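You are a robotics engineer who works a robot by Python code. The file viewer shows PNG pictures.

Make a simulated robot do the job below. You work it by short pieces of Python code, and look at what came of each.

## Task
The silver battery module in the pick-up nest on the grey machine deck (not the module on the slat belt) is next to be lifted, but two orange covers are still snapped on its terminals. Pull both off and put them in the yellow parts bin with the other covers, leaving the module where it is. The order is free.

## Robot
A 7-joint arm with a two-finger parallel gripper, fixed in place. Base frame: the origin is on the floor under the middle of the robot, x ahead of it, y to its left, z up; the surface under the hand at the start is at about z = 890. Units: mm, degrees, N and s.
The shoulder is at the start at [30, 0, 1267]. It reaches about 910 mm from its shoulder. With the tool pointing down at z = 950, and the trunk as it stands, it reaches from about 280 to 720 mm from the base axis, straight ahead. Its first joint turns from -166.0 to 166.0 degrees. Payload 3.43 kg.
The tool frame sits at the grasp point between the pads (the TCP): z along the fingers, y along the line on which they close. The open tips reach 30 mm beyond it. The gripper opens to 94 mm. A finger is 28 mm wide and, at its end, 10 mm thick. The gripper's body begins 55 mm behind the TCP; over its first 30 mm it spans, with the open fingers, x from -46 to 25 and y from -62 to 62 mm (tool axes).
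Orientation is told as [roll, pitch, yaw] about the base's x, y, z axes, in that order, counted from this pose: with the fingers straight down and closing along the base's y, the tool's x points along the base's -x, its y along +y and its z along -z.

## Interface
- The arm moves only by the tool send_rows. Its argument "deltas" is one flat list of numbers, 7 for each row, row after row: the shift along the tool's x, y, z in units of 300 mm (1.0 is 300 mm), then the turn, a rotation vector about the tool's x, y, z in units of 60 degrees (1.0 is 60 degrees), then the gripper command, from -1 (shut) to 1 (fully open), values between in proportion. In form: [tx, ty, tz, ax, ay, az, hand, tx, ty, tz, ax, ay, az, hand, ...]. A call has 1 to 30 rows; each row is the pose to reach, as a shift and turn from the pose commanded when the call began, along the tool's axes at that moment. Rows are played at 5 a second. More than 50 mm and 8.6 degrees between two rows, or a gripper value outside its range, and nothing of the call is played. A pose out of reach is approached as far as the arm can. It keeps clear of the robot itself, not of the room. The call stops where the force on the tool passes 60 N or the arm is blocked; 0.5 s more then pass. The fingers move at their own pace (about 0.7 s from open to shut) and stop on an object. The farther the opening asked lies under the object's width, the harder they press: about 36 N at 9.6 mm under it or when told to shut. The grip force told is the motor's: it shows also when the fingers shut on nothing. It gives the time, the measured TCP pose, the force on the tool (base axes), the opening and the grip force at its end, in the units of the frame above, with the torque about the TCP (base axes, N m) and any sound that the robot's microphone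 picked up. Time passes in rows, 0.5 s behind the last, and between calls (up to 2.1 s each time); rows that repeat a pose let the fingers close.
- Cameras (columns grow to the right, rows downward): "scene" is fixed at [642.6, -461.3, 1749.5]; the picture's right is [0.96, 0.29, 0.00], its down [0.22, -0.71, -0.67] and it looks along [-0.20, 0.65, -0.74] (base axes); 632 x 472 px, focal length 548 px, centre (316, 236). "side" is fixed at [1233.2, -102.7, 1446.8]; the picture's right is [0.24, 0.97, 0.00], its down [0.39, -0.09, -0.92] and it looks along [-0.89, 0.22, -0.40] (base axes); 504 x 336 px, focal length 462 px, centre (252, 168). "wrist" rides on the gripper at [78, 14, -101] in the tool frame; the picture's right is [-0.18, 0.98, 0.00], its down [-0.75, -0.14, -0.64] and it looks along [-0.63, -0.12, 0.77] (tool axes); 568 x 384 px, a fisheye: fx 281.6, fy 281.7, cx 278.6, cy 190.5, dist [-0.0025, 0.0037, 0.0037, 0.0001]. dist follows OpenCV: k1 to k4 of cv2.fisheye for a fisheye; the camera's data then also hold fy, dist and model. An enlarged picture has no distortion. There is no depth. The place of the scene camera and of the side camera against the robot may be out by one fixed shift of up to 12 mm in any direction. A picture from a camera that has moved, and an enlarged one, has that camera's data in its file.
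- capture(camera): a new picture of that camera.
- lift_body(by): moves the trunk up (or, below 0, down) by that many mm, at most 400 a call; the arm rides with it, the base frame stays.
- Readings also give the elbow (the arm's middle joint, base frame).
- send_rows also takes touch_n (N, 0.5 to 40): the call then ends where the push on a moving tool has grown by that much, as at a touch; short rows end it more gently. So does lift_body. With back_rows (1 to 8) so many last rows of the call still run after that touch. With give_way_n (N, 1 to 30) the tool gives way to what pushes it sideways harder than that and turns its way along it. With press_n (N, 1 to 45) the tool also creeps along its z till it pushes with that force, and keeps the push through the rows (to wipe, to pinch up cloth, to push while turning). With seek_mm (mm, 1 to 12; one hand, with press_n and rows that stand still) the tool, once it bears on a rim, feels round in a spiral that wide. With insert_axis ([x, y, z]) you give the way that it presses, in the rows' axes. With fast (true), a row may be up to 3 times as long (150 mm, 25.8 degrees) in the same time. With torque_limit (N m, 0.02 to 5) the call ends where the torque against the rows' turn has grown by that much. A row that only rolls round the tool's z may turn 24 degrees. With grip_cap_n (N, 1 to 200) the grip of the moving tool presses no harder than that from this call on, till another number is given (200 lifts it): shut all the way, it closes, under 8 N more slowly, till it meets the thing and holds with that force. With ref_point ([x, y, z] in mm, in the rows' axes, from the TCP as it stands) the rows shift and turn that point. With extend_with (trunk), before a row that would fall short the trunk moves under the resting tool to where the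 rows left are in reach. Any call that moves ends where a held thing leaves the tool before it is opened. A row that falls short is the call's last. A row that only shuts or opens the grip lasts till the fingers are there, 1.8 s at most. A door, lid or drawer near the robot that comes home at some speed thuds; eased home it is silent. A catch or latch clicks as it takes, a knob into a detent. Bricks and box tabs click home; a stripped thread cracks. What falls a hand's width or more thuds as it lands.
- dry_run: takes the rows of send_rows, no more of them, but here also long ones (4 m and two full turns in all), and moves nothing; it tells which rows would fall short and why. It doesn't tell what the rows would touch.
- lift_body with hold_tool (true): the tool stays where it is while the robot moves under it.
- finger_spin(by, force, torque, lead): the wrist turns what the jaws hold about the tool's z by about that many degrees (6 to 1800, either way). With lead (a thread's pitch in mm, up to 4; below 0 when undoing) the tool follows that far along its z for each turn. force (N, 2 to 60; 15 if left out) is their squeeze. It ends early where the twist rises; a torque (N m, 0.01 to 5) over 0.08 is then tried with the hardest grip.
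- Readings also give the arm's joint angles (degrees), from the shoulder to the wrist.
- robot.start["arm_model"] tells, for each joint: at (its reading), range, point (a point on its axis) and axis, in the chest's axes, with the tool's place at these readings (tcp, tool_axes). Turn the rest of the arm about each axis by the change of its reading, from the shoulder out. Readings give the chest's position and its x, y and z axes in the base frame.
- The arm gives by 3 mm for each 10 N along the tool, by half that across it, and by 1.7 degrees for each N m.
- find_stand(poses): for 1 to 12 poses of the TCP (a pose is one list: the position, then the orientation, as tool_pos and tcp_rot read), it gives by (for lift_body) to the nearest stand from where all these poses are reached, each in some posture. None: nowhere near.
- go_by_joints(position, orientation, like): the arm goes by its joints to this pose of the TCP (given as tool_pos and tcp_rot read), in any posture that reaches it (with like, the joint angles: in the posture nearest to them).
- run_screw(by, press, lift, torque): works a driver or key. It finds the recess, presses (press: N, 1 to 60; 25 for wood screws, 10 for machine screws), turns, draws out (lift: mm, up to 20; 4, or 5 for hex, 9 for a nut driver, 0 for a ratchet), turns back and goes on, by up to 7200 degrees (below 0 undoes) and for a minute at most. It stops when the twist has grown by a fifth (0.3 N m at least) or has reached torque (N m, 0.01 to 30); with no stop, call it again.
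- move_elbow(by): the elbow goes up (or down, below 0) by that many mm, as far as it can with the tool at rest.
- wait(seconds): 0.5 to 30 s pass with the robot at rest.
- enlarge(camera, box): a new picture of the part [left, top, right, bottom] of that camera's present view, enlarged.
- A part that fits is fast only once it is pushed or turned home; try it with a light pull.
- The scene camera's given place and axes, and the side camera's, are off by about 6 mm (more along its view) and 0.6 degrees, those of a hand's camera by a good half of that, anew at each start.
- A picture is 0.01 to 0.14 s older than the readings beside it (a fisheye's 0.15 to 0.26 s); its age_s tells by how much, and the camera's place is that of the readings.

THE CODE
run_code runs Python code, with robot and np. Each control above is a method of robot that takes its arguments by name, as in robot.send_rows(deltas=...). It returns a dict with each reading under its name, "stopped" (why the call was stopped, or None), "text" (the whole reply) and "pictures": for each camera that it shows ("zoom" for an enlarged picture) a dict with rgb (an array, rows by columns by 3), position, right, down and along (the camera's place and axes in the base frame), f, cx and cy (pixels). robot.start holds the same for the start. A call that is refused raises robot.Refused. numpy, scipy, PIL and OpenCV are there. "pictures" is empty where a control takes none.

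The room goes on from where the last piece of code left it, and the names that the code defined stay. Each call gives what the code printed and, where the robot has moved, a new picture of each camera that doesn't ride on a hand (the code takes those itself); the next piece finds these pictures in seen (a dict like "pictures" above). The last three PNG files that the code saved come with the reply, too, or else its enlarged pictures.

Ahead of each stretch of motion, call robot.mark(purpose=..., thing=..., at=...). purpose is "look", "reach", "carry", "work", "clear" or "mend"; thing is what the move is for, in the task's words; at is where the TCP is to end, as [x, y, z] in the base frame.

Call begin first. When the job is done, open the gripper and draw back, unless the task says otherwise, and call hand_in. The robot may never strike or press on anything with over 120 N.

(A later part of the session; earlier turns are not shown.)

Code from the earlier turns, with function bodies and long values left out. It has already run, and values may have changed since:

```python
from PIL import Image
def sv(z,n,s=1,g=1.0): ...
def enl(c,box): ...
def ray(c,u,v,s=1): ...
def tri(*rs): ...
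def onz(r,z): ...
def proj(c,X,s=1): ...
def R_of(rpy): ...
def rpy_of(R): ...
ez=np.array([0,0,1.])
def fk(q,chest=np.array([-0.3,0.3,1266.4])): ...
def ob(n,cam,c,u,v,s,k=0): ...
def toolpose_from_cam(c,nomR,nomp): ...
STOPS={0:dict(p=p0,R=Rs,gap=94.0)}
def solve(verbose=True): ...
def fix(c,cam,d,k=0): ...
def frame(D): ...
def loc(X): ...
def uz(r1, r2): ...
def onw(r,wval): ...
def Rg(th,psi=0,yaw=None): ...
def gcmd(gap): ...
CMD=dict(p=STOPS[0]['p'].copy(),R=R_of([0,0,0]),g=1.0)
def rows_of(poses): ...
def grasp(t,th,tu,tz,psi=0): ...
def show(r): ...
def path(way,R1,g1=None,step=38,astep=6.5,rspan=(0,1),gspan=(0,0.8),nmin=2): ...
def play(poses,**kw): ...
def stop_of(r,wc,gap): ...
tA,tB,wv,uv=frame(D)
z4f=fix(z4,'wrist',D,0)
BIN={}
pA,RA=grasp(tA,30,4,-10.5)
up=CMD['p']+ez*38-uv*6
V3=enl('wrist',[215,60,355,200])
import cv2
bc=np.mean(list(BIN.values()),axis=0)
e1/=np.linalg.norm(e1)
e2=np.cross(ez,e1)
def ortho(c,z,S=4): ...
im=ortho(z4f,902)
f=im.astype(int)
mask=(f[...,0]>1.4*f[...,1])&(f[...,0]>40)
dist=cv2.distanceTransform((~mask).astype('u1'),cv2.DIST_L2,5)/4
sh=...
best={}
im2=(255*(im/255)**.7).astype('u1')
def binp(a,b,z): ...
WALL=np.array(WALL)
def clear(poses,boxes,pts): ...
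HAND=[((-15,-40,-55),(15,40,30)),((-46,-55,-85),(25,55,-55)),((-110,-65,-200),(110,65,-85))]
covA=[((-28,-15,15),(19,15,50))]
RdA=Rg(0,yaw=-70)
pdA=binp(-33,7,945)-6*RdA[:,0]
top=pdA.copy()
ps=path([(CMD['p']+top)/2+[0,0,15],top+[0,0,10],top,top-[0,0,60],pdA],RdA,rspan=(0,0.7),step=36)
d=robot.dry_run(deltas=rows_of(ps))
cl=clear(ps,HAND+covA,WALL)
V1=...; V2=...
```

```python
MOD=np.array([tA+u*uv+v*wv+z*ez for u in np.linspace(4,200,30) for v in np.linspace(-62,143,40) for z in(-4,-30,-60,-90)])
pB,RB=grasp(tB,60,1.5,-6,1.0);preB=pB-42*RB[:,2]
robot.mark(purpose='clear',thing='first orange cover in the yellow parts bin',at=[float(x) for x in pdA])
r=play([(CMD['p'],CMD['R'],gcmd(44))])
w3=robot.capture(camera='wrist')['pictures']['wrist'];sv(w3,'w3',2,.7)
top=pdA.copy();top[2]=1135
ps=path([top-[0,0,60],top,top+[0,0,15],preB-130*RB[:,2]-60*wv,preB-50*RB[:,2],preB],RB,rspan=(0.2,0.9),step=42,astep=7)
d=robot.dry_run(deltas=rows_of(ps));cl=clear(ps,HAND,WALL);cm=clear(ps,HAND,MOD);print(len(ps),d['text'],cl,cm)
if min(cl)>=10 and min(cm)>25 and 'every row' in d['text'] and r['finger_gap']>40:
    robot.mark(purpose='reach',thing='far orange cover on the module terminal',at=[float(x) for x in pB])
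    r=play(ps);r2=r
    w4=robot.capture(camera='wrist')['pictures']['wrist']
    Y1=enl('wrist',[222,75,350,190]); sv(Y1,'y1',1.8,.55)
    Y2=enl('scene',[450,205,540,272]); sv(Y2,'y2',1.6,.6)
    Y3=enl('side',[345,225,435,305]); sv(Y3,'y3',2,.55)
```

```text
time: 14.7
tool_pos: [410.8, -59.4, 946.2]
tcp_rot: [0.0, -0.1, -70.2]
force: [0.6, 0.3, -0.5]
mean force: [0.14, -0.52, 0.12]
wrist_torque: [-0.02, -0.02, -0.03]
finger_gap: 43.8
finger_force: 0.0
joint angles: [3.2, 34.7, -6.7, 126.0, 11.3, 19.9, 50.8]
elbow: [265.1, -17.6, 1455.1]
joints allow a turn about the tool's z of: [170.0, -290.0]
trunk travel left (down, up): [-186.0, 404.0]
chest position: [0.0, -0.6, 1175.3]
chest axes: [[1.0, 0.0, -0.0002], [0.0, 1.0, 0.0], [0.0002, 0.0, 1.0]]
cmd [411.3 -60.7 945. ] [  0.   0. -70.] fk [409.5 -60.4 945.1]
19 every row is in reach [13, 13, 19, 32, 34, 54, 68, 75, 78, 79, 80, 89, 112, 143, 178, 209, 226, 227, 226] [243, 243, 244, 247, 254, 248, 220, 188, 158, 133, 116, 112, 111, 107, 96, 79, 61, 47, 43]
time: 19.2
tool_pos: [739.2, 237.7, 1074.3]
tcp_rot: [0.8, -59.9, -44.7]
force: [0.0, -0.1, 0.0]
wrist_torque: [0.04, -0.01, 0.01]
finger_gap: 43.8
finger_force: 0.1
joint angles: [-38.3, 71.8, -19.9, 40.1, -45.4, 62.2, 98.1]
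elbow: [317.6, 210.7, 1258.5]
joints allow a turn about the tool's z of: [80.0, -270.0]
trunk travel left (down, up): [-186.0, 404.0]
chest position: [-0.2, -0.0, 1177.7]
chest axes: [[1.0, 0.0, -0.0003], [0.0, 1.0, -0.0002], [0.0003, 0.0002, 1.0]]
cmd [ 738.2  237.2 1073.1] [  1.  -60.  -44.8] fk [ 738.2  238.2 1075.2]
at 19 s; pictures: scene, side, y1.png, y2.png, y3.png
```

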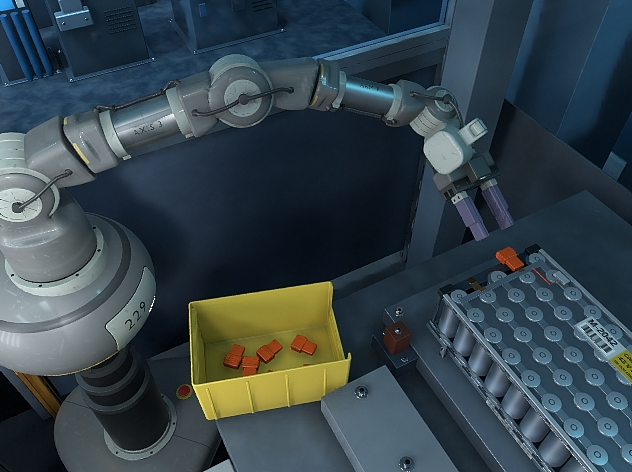

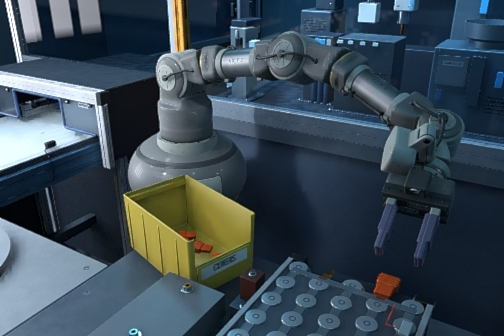

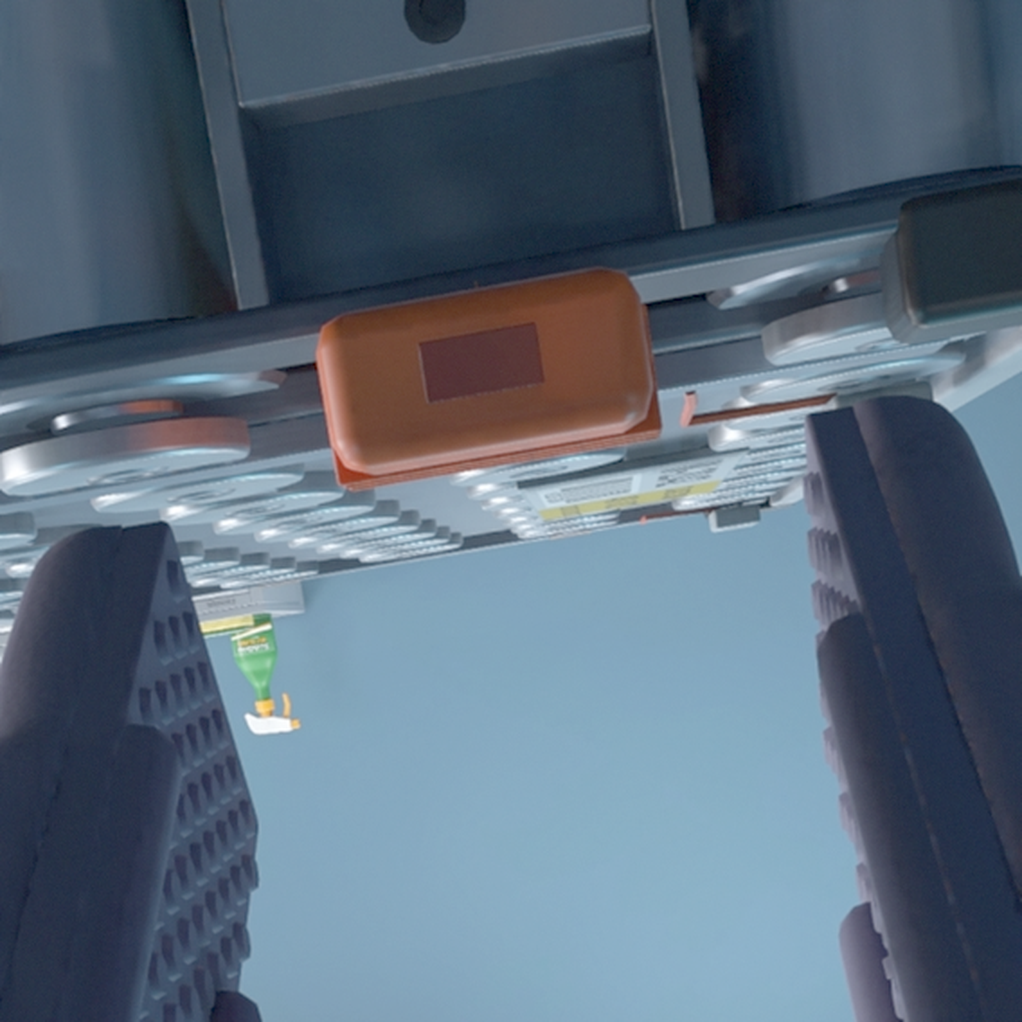

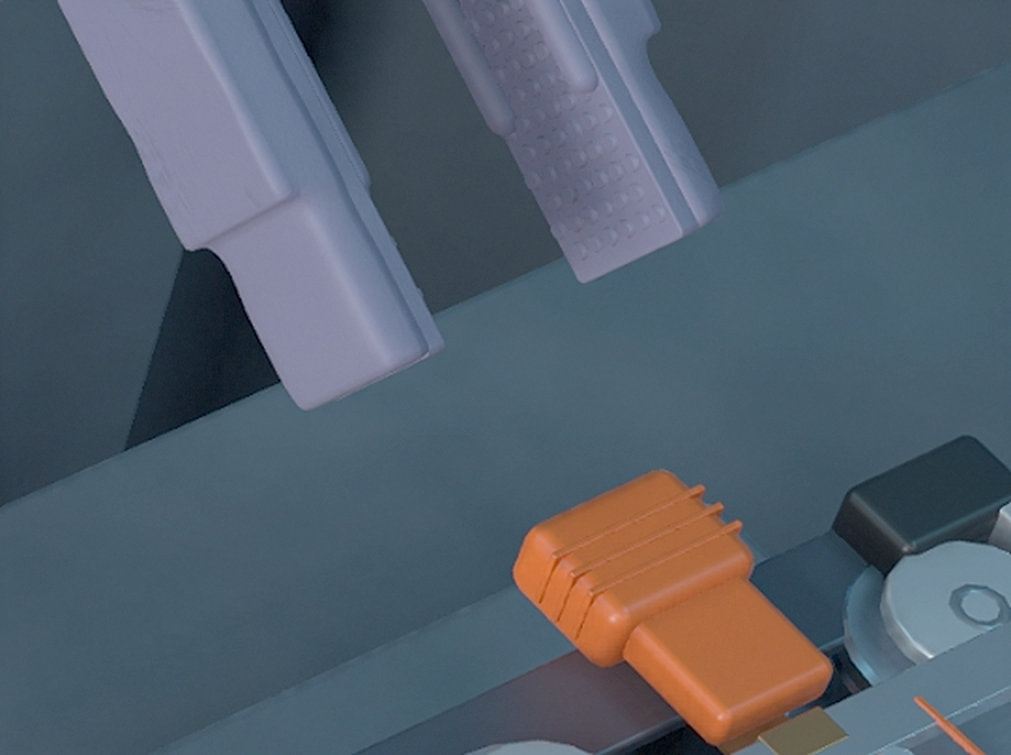

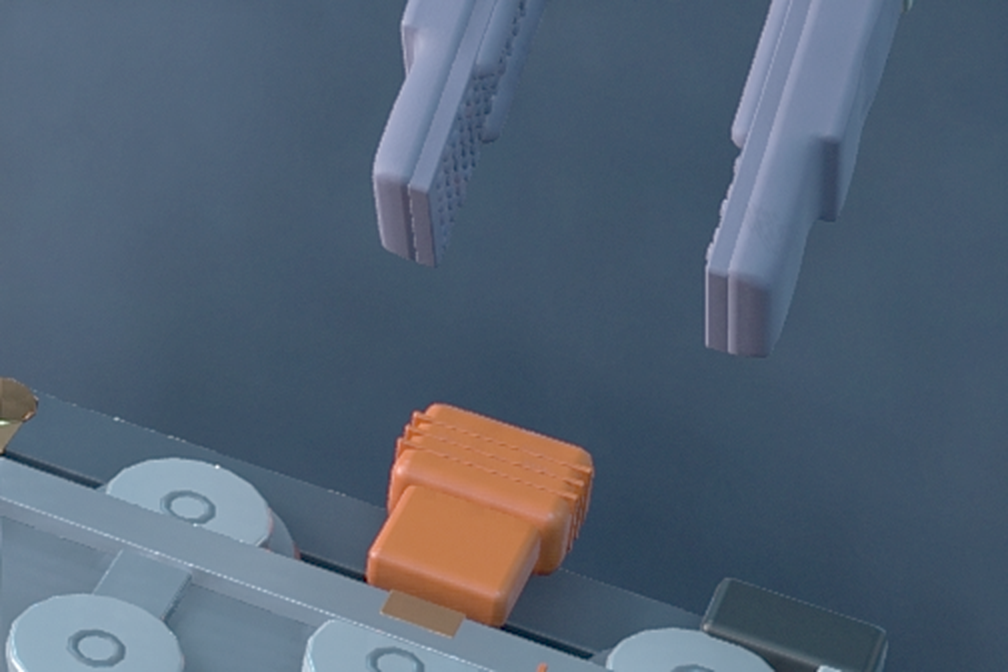

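```python
STOPS[2]=stop_of(r2,w4,43.8)
ob('F:1:-1','wrist',Y1,167,522,1.8,2);ob('F:1:1','wrist',Y1,806,416,1.8,2);ob('F:-1:-1','wrist',Y1,259,826,1.8,2)
ob('Br3L','wrist',Y1,349,492,1.8,2);ob('Br3R','wrist',Y1,661,438,1.8,2)
ob('F:-1:-1','scene',Y2,444,346,1.6,2);ob('F:-1:1','scene',Y2,683,235,1.6,2);ob('F:1:1','scene',Y2,581,283,1.6,2)
ob('F:-1:-1','side',Y3,428,194,2,2);ob('F:1:-1','side',Y3,436,267,2,2);ob('F:-1:1','side',Y3,707,272,2,2);ob('F:1:1','side',Y3,705,347,2,2)
D=solve()
tA,tB,wv,uv=frame(D);print(tA,tB,np.degrees(np.arctan2(wv[1],wv[0])))
M=np.array([uv,wv,ez])
pnow=STOPS[2]['p']+D['st'][2][:3];print('now',pnow,M@(pnow-tB),'cmd',CMD['p'])
y2=fix(Y2,'scene',D);y3=fix(Y3,'side',D)
for a,b in(((444,346),(428,194)),((683,235),(707,272)),((581,283),(705,347))):
    X,e=tri(ray(y2,*a,1.6),ray(y3,*b,2));print(M@(X-tB),e)
pB,RB=grasp(tB,60,1.5,-6,1.0);print(pB,M@(pB-pnow))
Z=enl('scene',[215,310,325,392]); sv(Z,'z',1.5,.7); sv(w3,'w3',2,.7)
```

```text
[array([ 738.2,  238.2, 1075.2]), array([ 739.2,  237.7, 1074.3]), array([ 739.6,  236.7, 1073.6])]
nb scene 0 [ 0.6 -0.7]
nb wrist 0 [-0.8 -0.1]
F:-1:1 wrist 0 [-0.1 -0.6]
F:-1:-1 side 1 [-0.3 -0.7]
F:1:-1 side 1 [-0.3 -1. ]
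F:-1:1 side 1 [-0.6 -0.7]
cost 44.77967310246768 {'shift': [4.36, -2.48, -7.22], 'scene': [0.8, 0.53, -1.94, -0.4, -0.32, -0.06], 'side': [1.03, -1.64, -0.87, -0.07, -0.19, 0.1], 'wrist': [2.38, -3.68, -4.31, 0.27, -0.14, -0.31], 'fw': 13.61, 'fg': 0.99, 'fz': 29.97} {0: array([-0. ,  0.2, -0.2,  0. , -0. ,  0.1]), 1: array([ 0.1, -0.4,  0.8, -0. ,  0.1, -0.1]), 2: array([-0.2,  0.3, -0.4,  0. , -0. ,  0. ])}
sigma [0.6 0.6 0.7]
[ 725.2  137.4 1043.9] [ 782.3  194.9 1043.9] 45.14417831283883
now [ 738.8  237.8 1073.9] [-61.1  -0.3  30. ] cmd [ 738.2  237.2 1073.1]
[-28.4 -22.6  26.1] [0.2, 0.2]
[-28.8  23.1  26.7] [0.1, 0.1]
[-42.3  22.8   3.4] [0.1, 0.1]
[ 764.6  211.8 1052.9] [ 36.7  -0.2 -21. ]
at 19 s; pictures: z.png, w3.png
```

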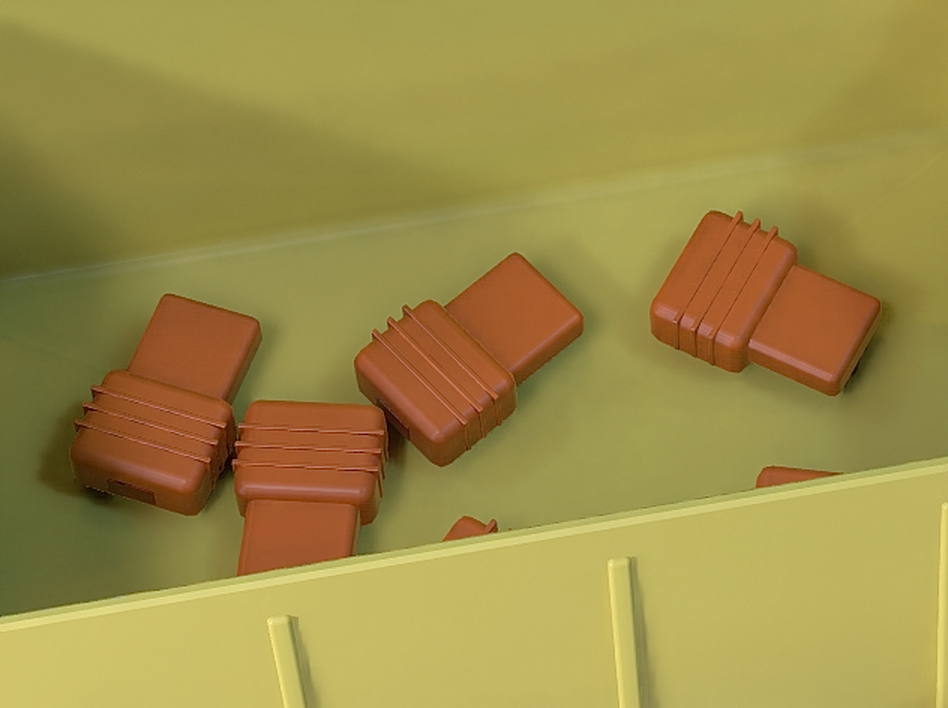

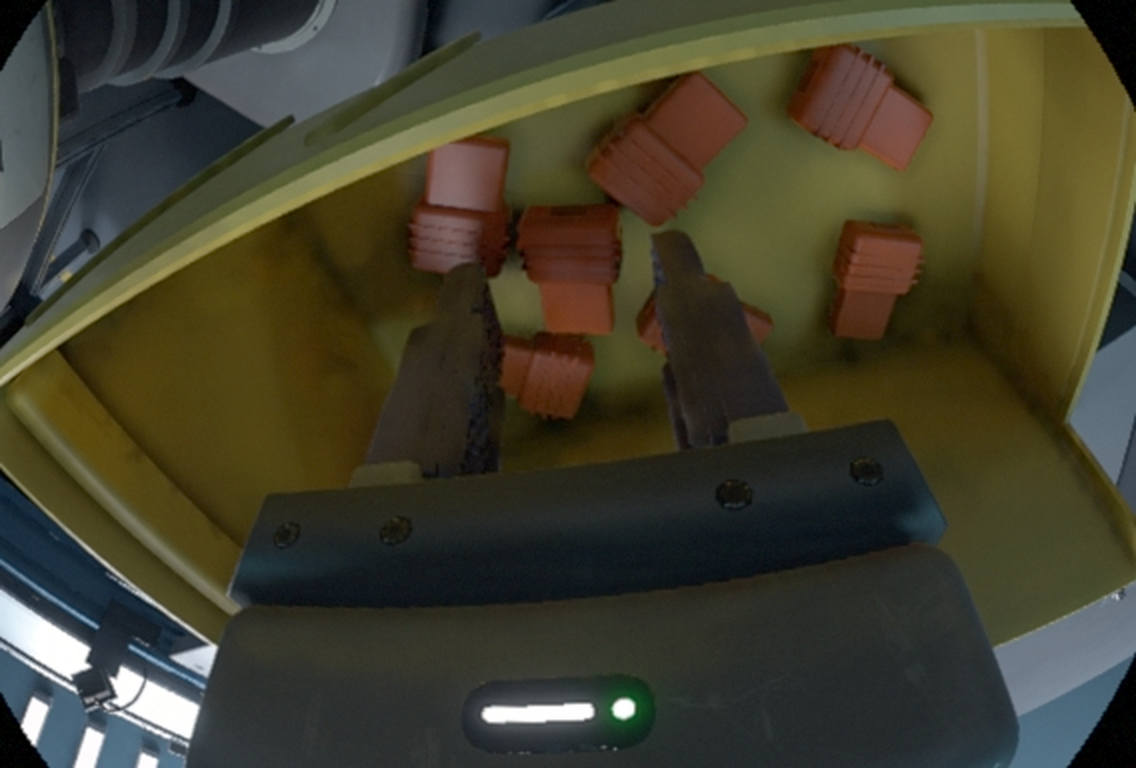

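```python
CMD['p']=pnow.copy()
pB=pB-0.5*RB[:,2]
ps=path([pB],RB,step=11)
d=robot.dry_run(deltas=rows_of(ps));print(d['text'])
robot.mark(purpose='reach',thing='far orange cover on the module terminal',at=[float(x) for x in pB])
if 'every row' in d['text']:
    r=play(ps)
    if r['stopped'] is None and np.linalg.norm(r['force'])<5:
        r=play([(pB,RB,-1.0)])
V1=enl('scene',[470,220,550,280]); sv(V1,'v1',1.5,.6)
V2=enl('side',[345,245,435,305]); sv(V2,'v2',2,.6)
V3=enl('wrist',[215,90,355,220]); sv(V3,'v3',1.6,.55)
```

```text
every row is in reach
time: 20.6
tool_pos: [763.9, 212.0, 1053.7]
tcp_rot: [0.8, -59.9, -44.8]
force: [-0.6, 0.5, -0.6]
wrist_torque: [0.0, 0.01, 0.03]
finger_gap: 43.8
finger_force: 0.2
joint angles: [-34.1, 76.5, -19.6, 33.2, -44.7, 61.5, 95.5]
elbow: [336.4, 193.9, 1228.3]
joints allow a turn about the tool's z of: [80.0, -270.0]
trunk travel left (down, up): [-186.0, 404.0]
chest position: [-0.1, -0.1, 1177.7]
chest axes: [[1.0, 0.0, -0.0003], [0.0, 1.0, -0.0001], [0.0003, 0.0001, 1.0]]
cmd [ 764.3  212.1 1053.2] [  1.  -60.  -44.8] fk [ 763.8  210.7 1056.1]
time: 22.0
tool_pos: [764.3, 212.2, 1053.2]
tcp_rot: [0.8, -59.8, -44.7]
force: [0.2, 0.2, 0.6]
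mean force: [0.48, 0.16, 0.07]
wrist_torque: [0.02, 0.01, 0.07]
finger_gap: 26.7
finger_force: 35.7
joint angles: [-34.1, 76.5, -19.6, 33.3, -44.7, 61.4, 95.5]
elbow: [336.4, 193.9, 1228.3]
joints allow a turn about the tool's z of: [80.0, -270.0]
trunk travel left (down, up): [-186.0, 404.0]
chest position: [0.2, 0.1, 1177.7]
chest axes: [[1.0, 0.0, -0.0006], [0.0, 1.0, -0.0002], [0.0006, 0.0002, 1.0]]
cmd [ 764.3  212.1 1053.2] [  1.  -60.  -44.8] fk [ 764.1  210.8 1055.4]
at 22 s; pictures: scene, side, v1.png, v2.png, v3.png
```

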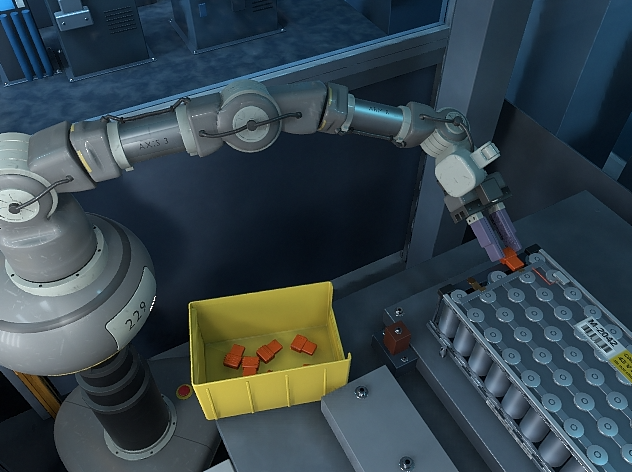

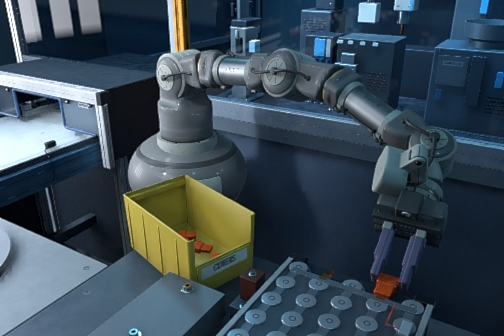

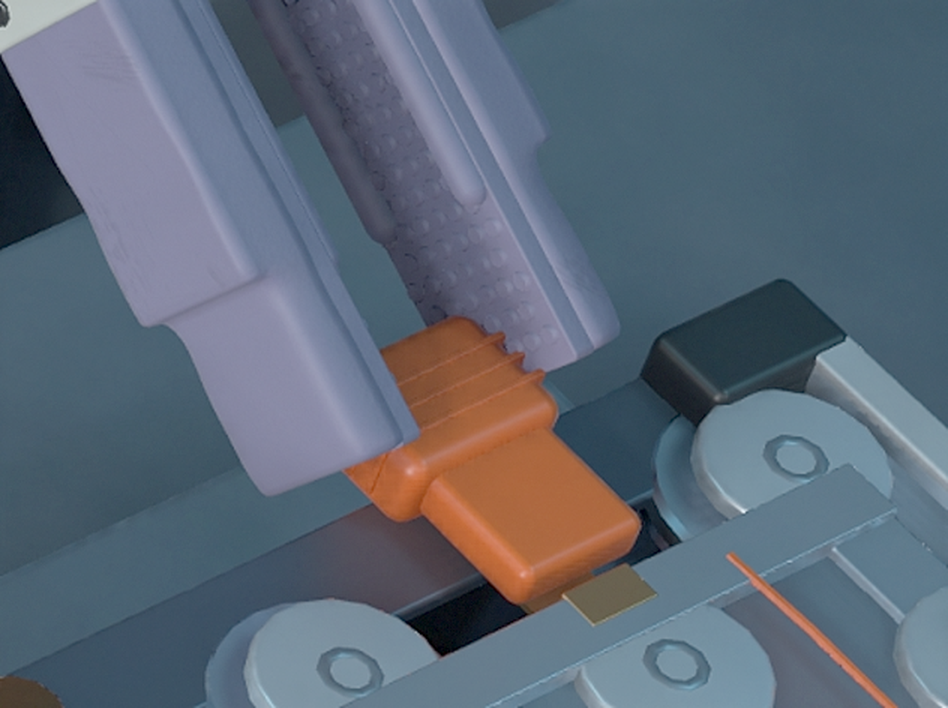

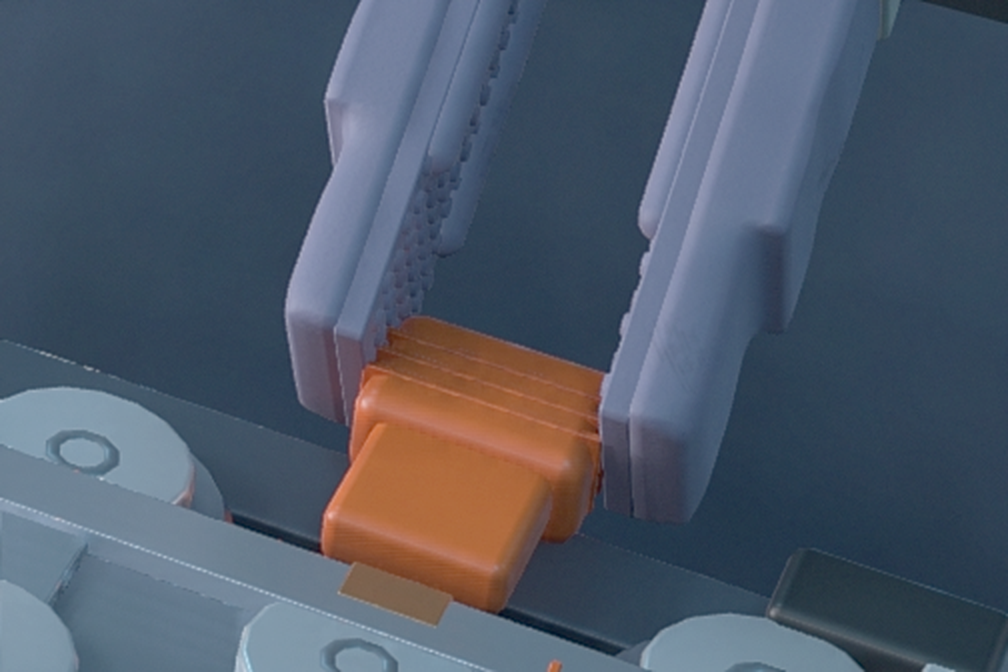

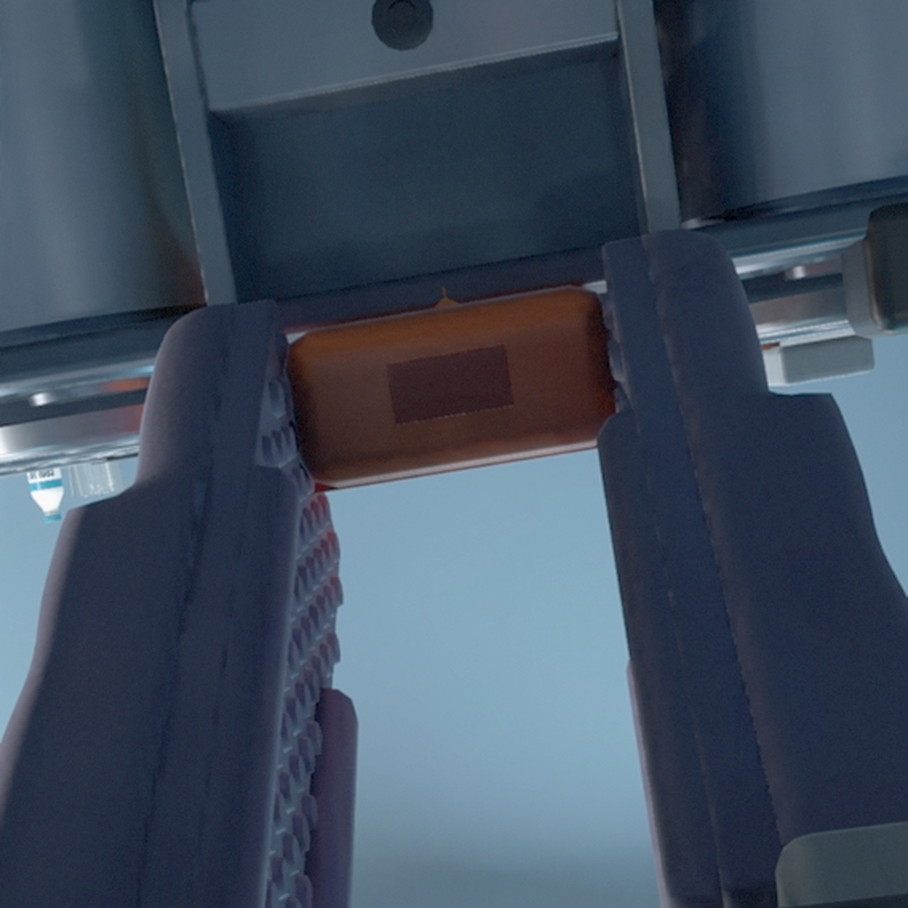

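```python
up=CMD['p']+ez*38-uv*5
robot.mark(purpose='work',thing='pull the far orange cover off its terminal',at=[float(x) for x in up])
ps=[(pB+ez*h-uv*o,RB,-1.0) for h,o in((2,0),(5,0),(9,0),(14,0.3),(21,1.5),(29,3),(35,4.3),(38,5))]
r=play(ps);r3=r
V1=enl('scene',[470,205,560,290]); sv(V1,'v1',1.5,.6)
V2=enl('side',[335,225,455,305]); sv(V2,'v2',2,.6)
V3=enl('wrist',[215,60,355,200]); sv(V3,'v3',1.6,.55)
```

```text
time: 23.9
tool_pos: [760.7, 216.6, 1091.3]
tcp_rot: [0.7, -59.7, -44.6]
force: [-0.1, 0.0, 0.6]
wrist_torque: [0.02, -0.01, 0.0]
finger_gap: 26.7
finger_force: 35.4
joint angles: [-34.8, 72.9, -19.5, 34.5, -44.2, 62.9, 93.3]
elbow: [332.4, 196.3, 1252.6]
joints allow a turn about the tool's z of: [80.0, -270.0]
trunk travel left (down, up): [-186.0, 404.0]
chest position: [-0.1, -0.0, 1177.7]
chest axes: [[1.0, 0.0, -0.0003], [0.0, 1.0, -0.0002], [0.0003, 0.0002, 1.0]]
heard: pop
cmd [ 760.8  215.6 1091.2] [  1.  -60.  -44.8] fk [ 759.5  215.8 1091.9]
at 24 s; pictures: scene, side, v1.png, v2.png, v3.png
```

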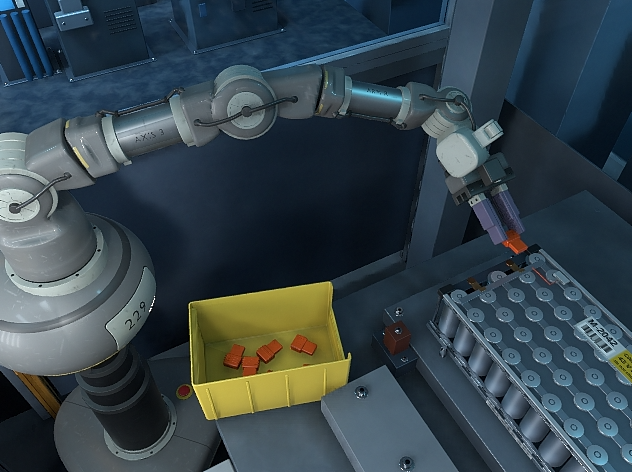

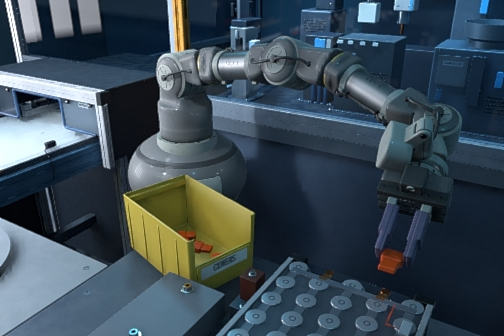

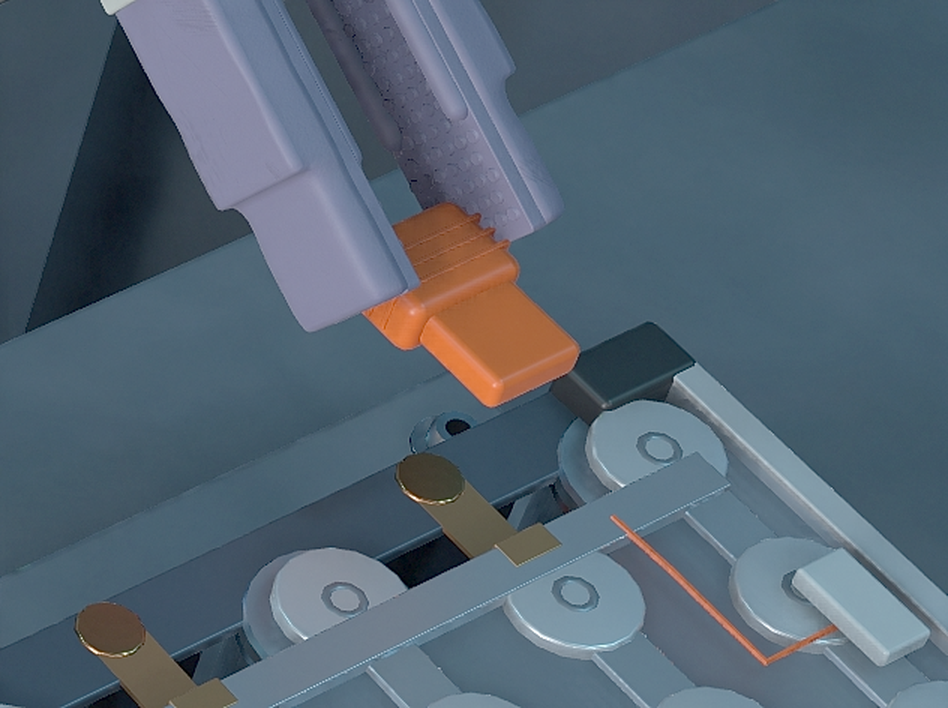

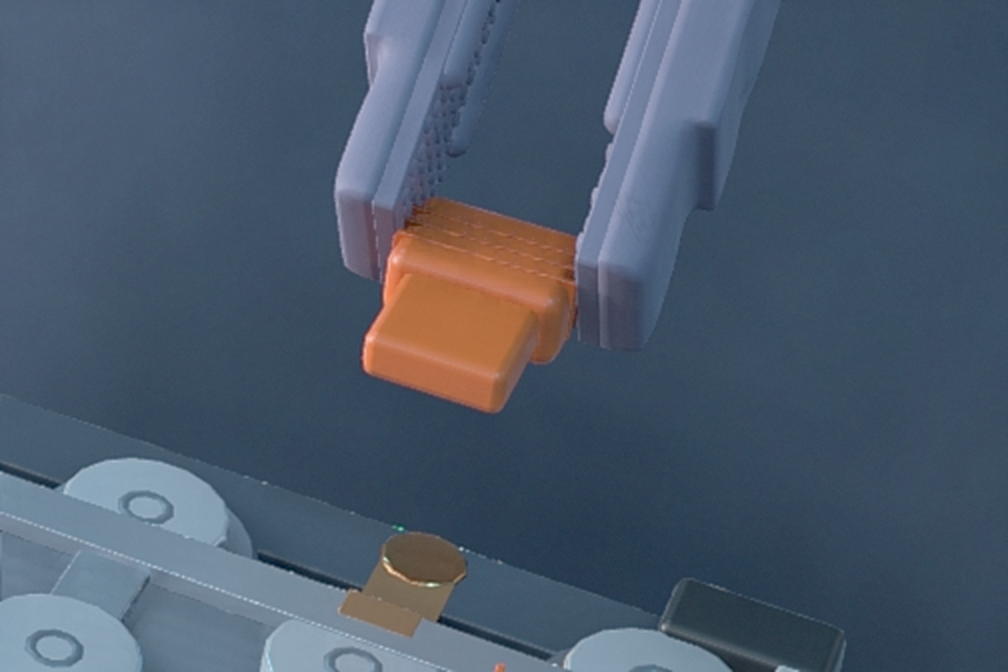

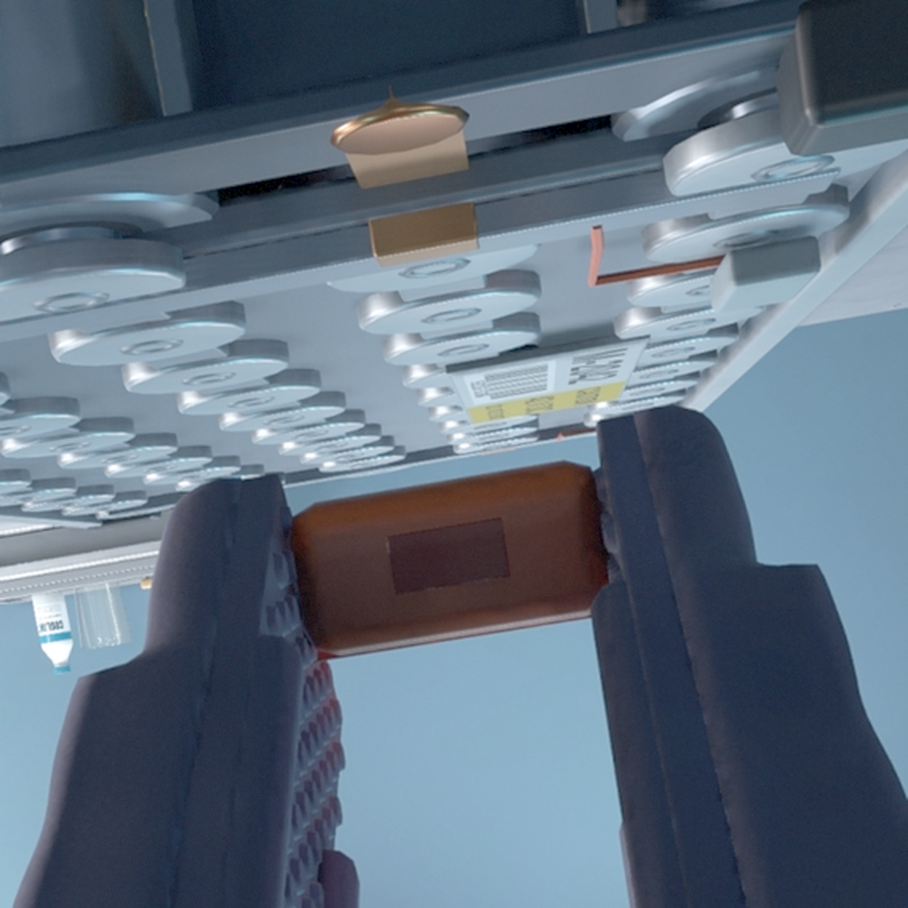

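```python
covB=[((-19,-15,15),(16,15,60))]
RdB=Rg(6,yaw=-60);ud=np.array([np.cos(np.radians(-60)),np.sin(np.radians(-60)),0])
pdB=binp(29,4,894.5)+25*ud-RdB@np.array([-9.5,0,59])
top=pdB+[0,0,175]+8*e2
ps=path([CMD['p']-uv*35-wv*130+[0,0,35],top+[0,0,10],top,top-[0,0,60],pdB],RdB,rspan=(0,0.72),step=38,astep=7)
d=robot.dry_run(deltas=rows_of(ps));cl=clear(ps,HAND+covB,WALL);cm=clear(ps,HAND+covB,MOD);print(pdB,len(ps),d['text'],cl,cm)
if min(cl)>=10 and min(cm)>=12 and 'every row' in d['text']:
    robot.mark(purpose='carry',thing='second orange cover to the yellow parts bin',at=[float(x) for x in pdB])
    r=play(ps)
    w5=robot.capture(camera='wrist')['pictures']['wrist'];sv(w5,'w5',2,.7)
    V2=enl('side',[160,190,270,270]); sv(V2,'v2',2,.7)
```

```text
[470.3 -37.1 952.2] 18 every row is in reach [218, 210, 197, 181, 160, 129, 103, 80, 54, 46, 42, 45, 43, 40, 41, 28, 21, 16] [8, 8, 10, 15, 23, 30, 36, 56, 87, 114, 144, 174, 196, 197, 188, 185, 184, 184]
at 24 s; pictures: scene, side
```

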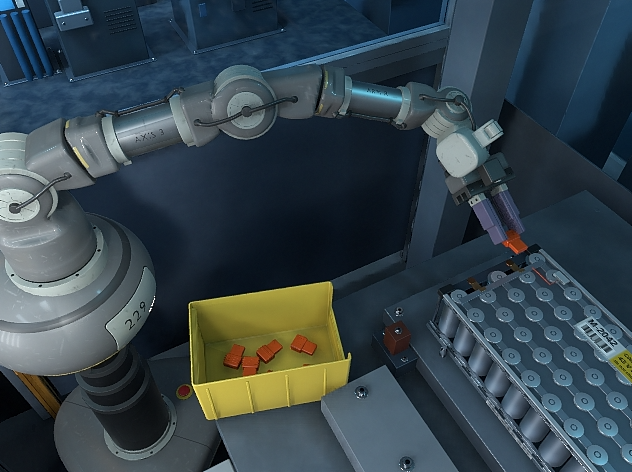

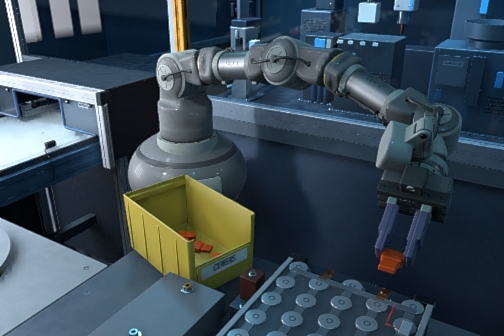

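```python
robot.mark(purpose='carry',thing='second orange cover to the yellow parts bin',at=[float(x) for x in pdB])
r=play(ps)
w5=robot.capture(camera='wrist')['pictures']['wrist'];sv(w5,'w5',2,.7)
V2=enl('side',[160,190,270,270]); sv(V2,'v2',2,.7)
```

```text
time: 28.2
tool_pos: [467.9, -36.9, 951.7]
tcp_rot: [-0.1, -5.9, -59.9]
force: [-0.2, -0.5, -0.3]
wrist_torque: [-0.02, 0.03, 0.01]
finger_gap: 26.7
finger_force: 36.1
joint angles: [-1.0, 37.4, -4.1, 117.3, -6.9, 22.4, 64.0]
elbow: [280.5, -0.0, 1440.0]
joints allow a turn about the tool's z of: [170.0, -290.0]
trunk travel left (down, up): [-186.0, 404.0]
chest position: [-0.2, -0.2, 1177.3]
chest axes: [[1.0, 0.0, -0.0002], [0.0, 1.0, 0.0], [0.0002, 0.0, 1.0]]
cmd [470.3 -37.1 952.2] [  0.  -6. -60.] fk [468.1 -36.6 952.9]
at 28 s; pictures: scene, side, w5.png, v2.png
```

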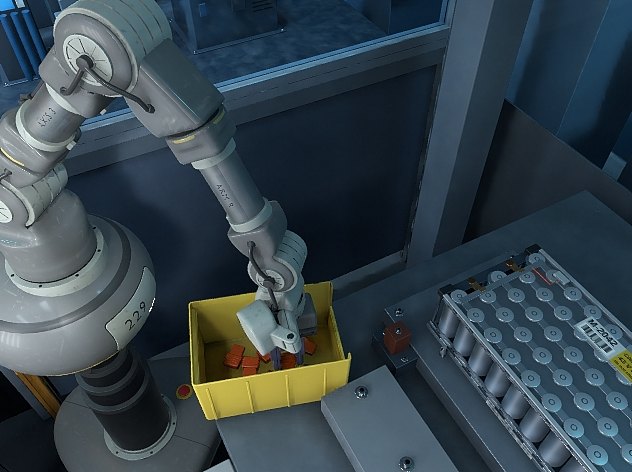

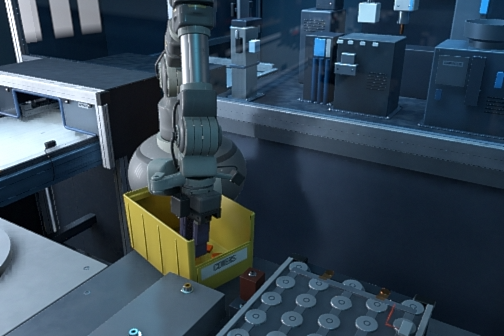

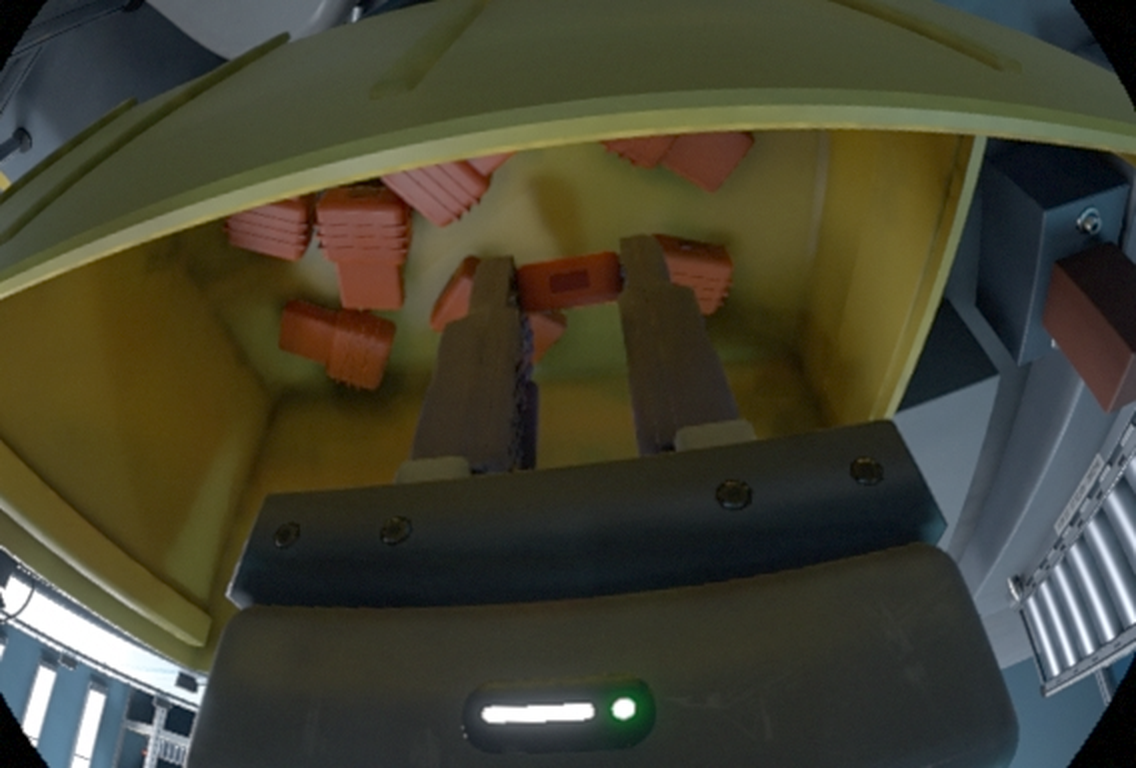

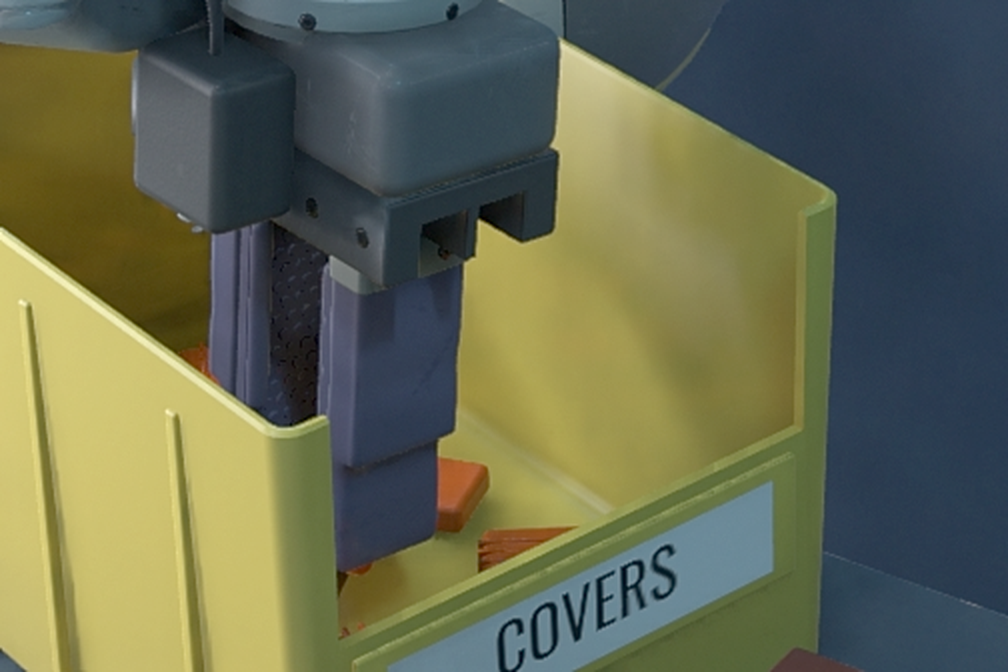

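```python
end=pdB+[0,0,205]+15*e2
robot.mark(purpose='clear',thing='second orange cover in the yellow parts bin',at=[float(x) for x in end])
r=play([(CMD['p'],CMD['R'],gcmd(46))])
if r['finger_gap']>42:
    r=play(path([end],RdB,1.0,gspan=(0.1,0.9)))
w6=robot.capture(camera='wrist')['pictures']['wrist'];sv(w6,'w6',2,.7)
Z=enl('scene',[180,275,360,425]); sv(Z,'z',1.5,.7)
O3=enl('scene',[380,180,632,472]); sv(O3,'o3',1.8,.7)
```

```text
time: 28.9
tool_pos: [468.1, -37.0, 951.4]
tcp_rot: [-0.1, -5.9, -59.9]
force: [0.3, -0.4, -0.5]
mean force: [0.07, 0.38, -0.1]
wrist_torque: [0.0, -0.01, -0.02]
finger_gap: 45.8
finger_force: 0.1
joint angles: [-1.0, 37.4, -4.1, 117.2, -6.9, 22.4, 64.0]
elbow: [280.5, -0.0, 1440.0]
joints allow a turn about the tool's z of: [170.0, -290.0]
trunk travel left (down, up): [-186.0, 404.0]
chest position: [-0.2, -0.2, 1177.3]
chest axes: [[1.0, 0.0, -0.0002], [0.0, 1.0, 0.0], [0.0002, 0.0, 1.0]]
cmd [470.3 -37.1 952.2] [  0.  -6. -60.] fk [469.  -36.6 953.2]
time: 31.1
tool_pos: [461.7, -24.9, 1158.2]
tcp_rot: [0.0, -5.8, -59.9]
force: [0.9, -0.5, -0.2]
wrist_torque: [0.01, -0.04, -0.03]
finger_gap: 94.0
finger_force: 0.1
joint angles: [-0.8, 13.7, -1.9, 110.9, -5.7, 52.5, 62.2]
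elbow: [153.8, 1.1, 1520.7]
joints allow a turn about the tool's z of: [120.0, -290.0]
trunk travel left (down, up): [-186.0, 404.0]
chest position: [0.0, -0.3, 1176.8]
chest axes: [[1.0, 0.0, -0.0002], [0.0, 1.0, 0.0], [0.0002, 0.0, 1.0]]
cmd [ 463.3  -23.8 1157.2] [  0.  -6. -60.] fk [ 460.8  -24.4 1158. ]
at 31 s; pictures: scene, side, w6.png, z.png, o3.png
```

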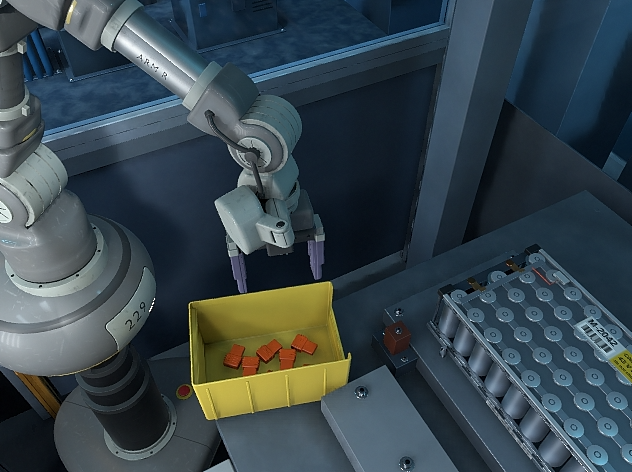

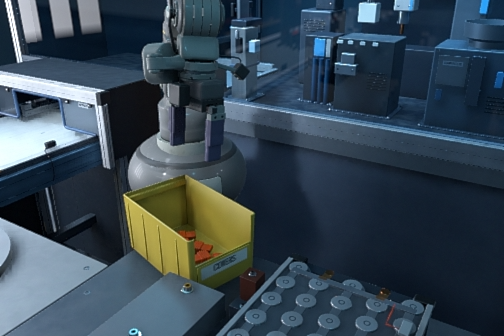

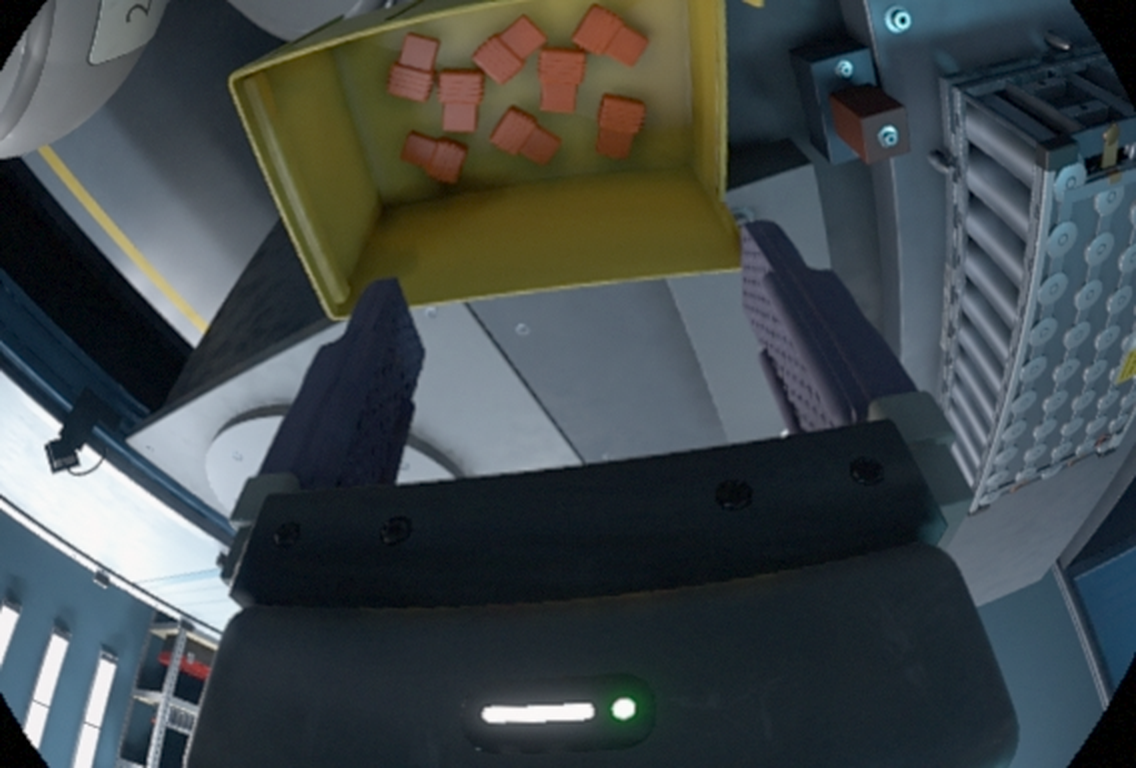

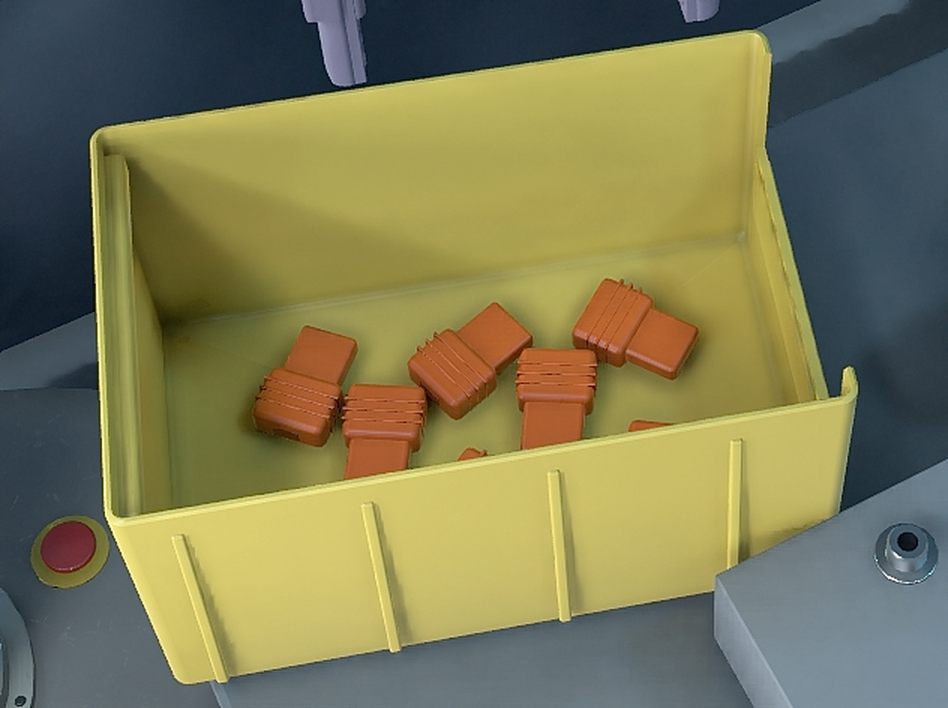

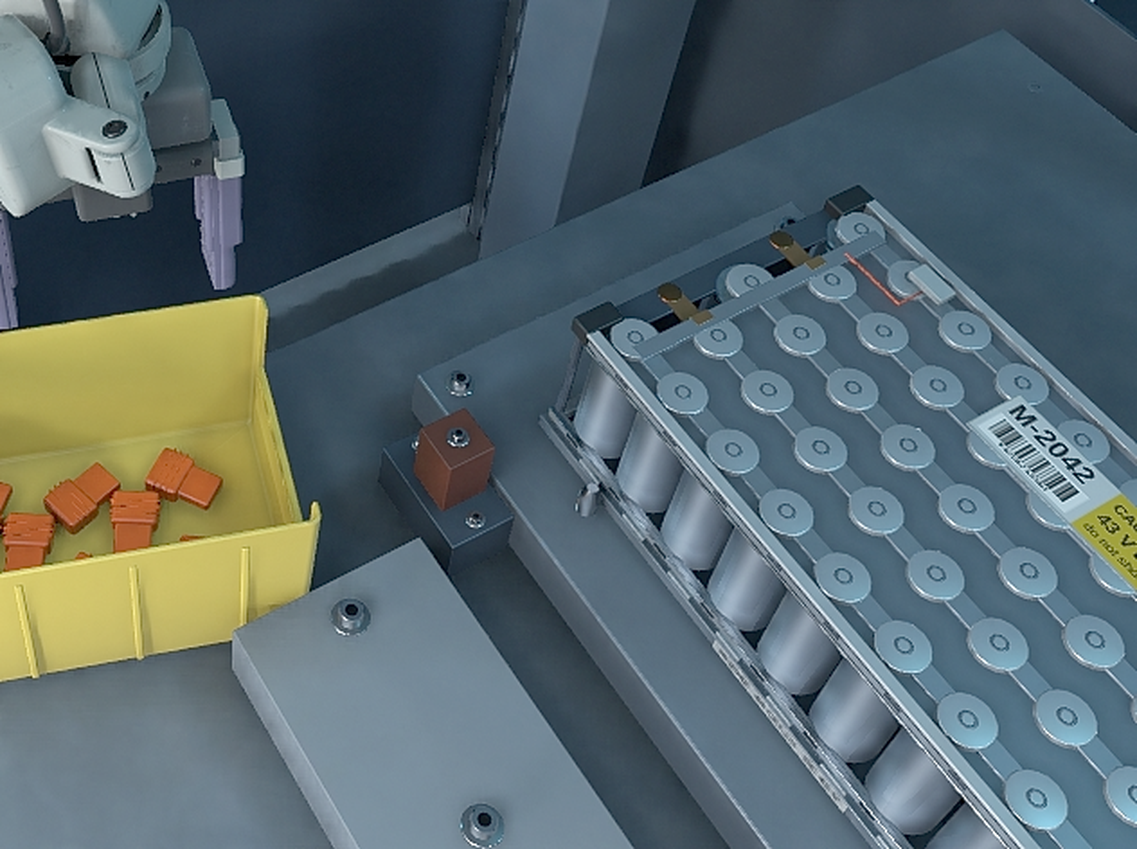

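Request:
hand_in()

```text
Handed in.
```

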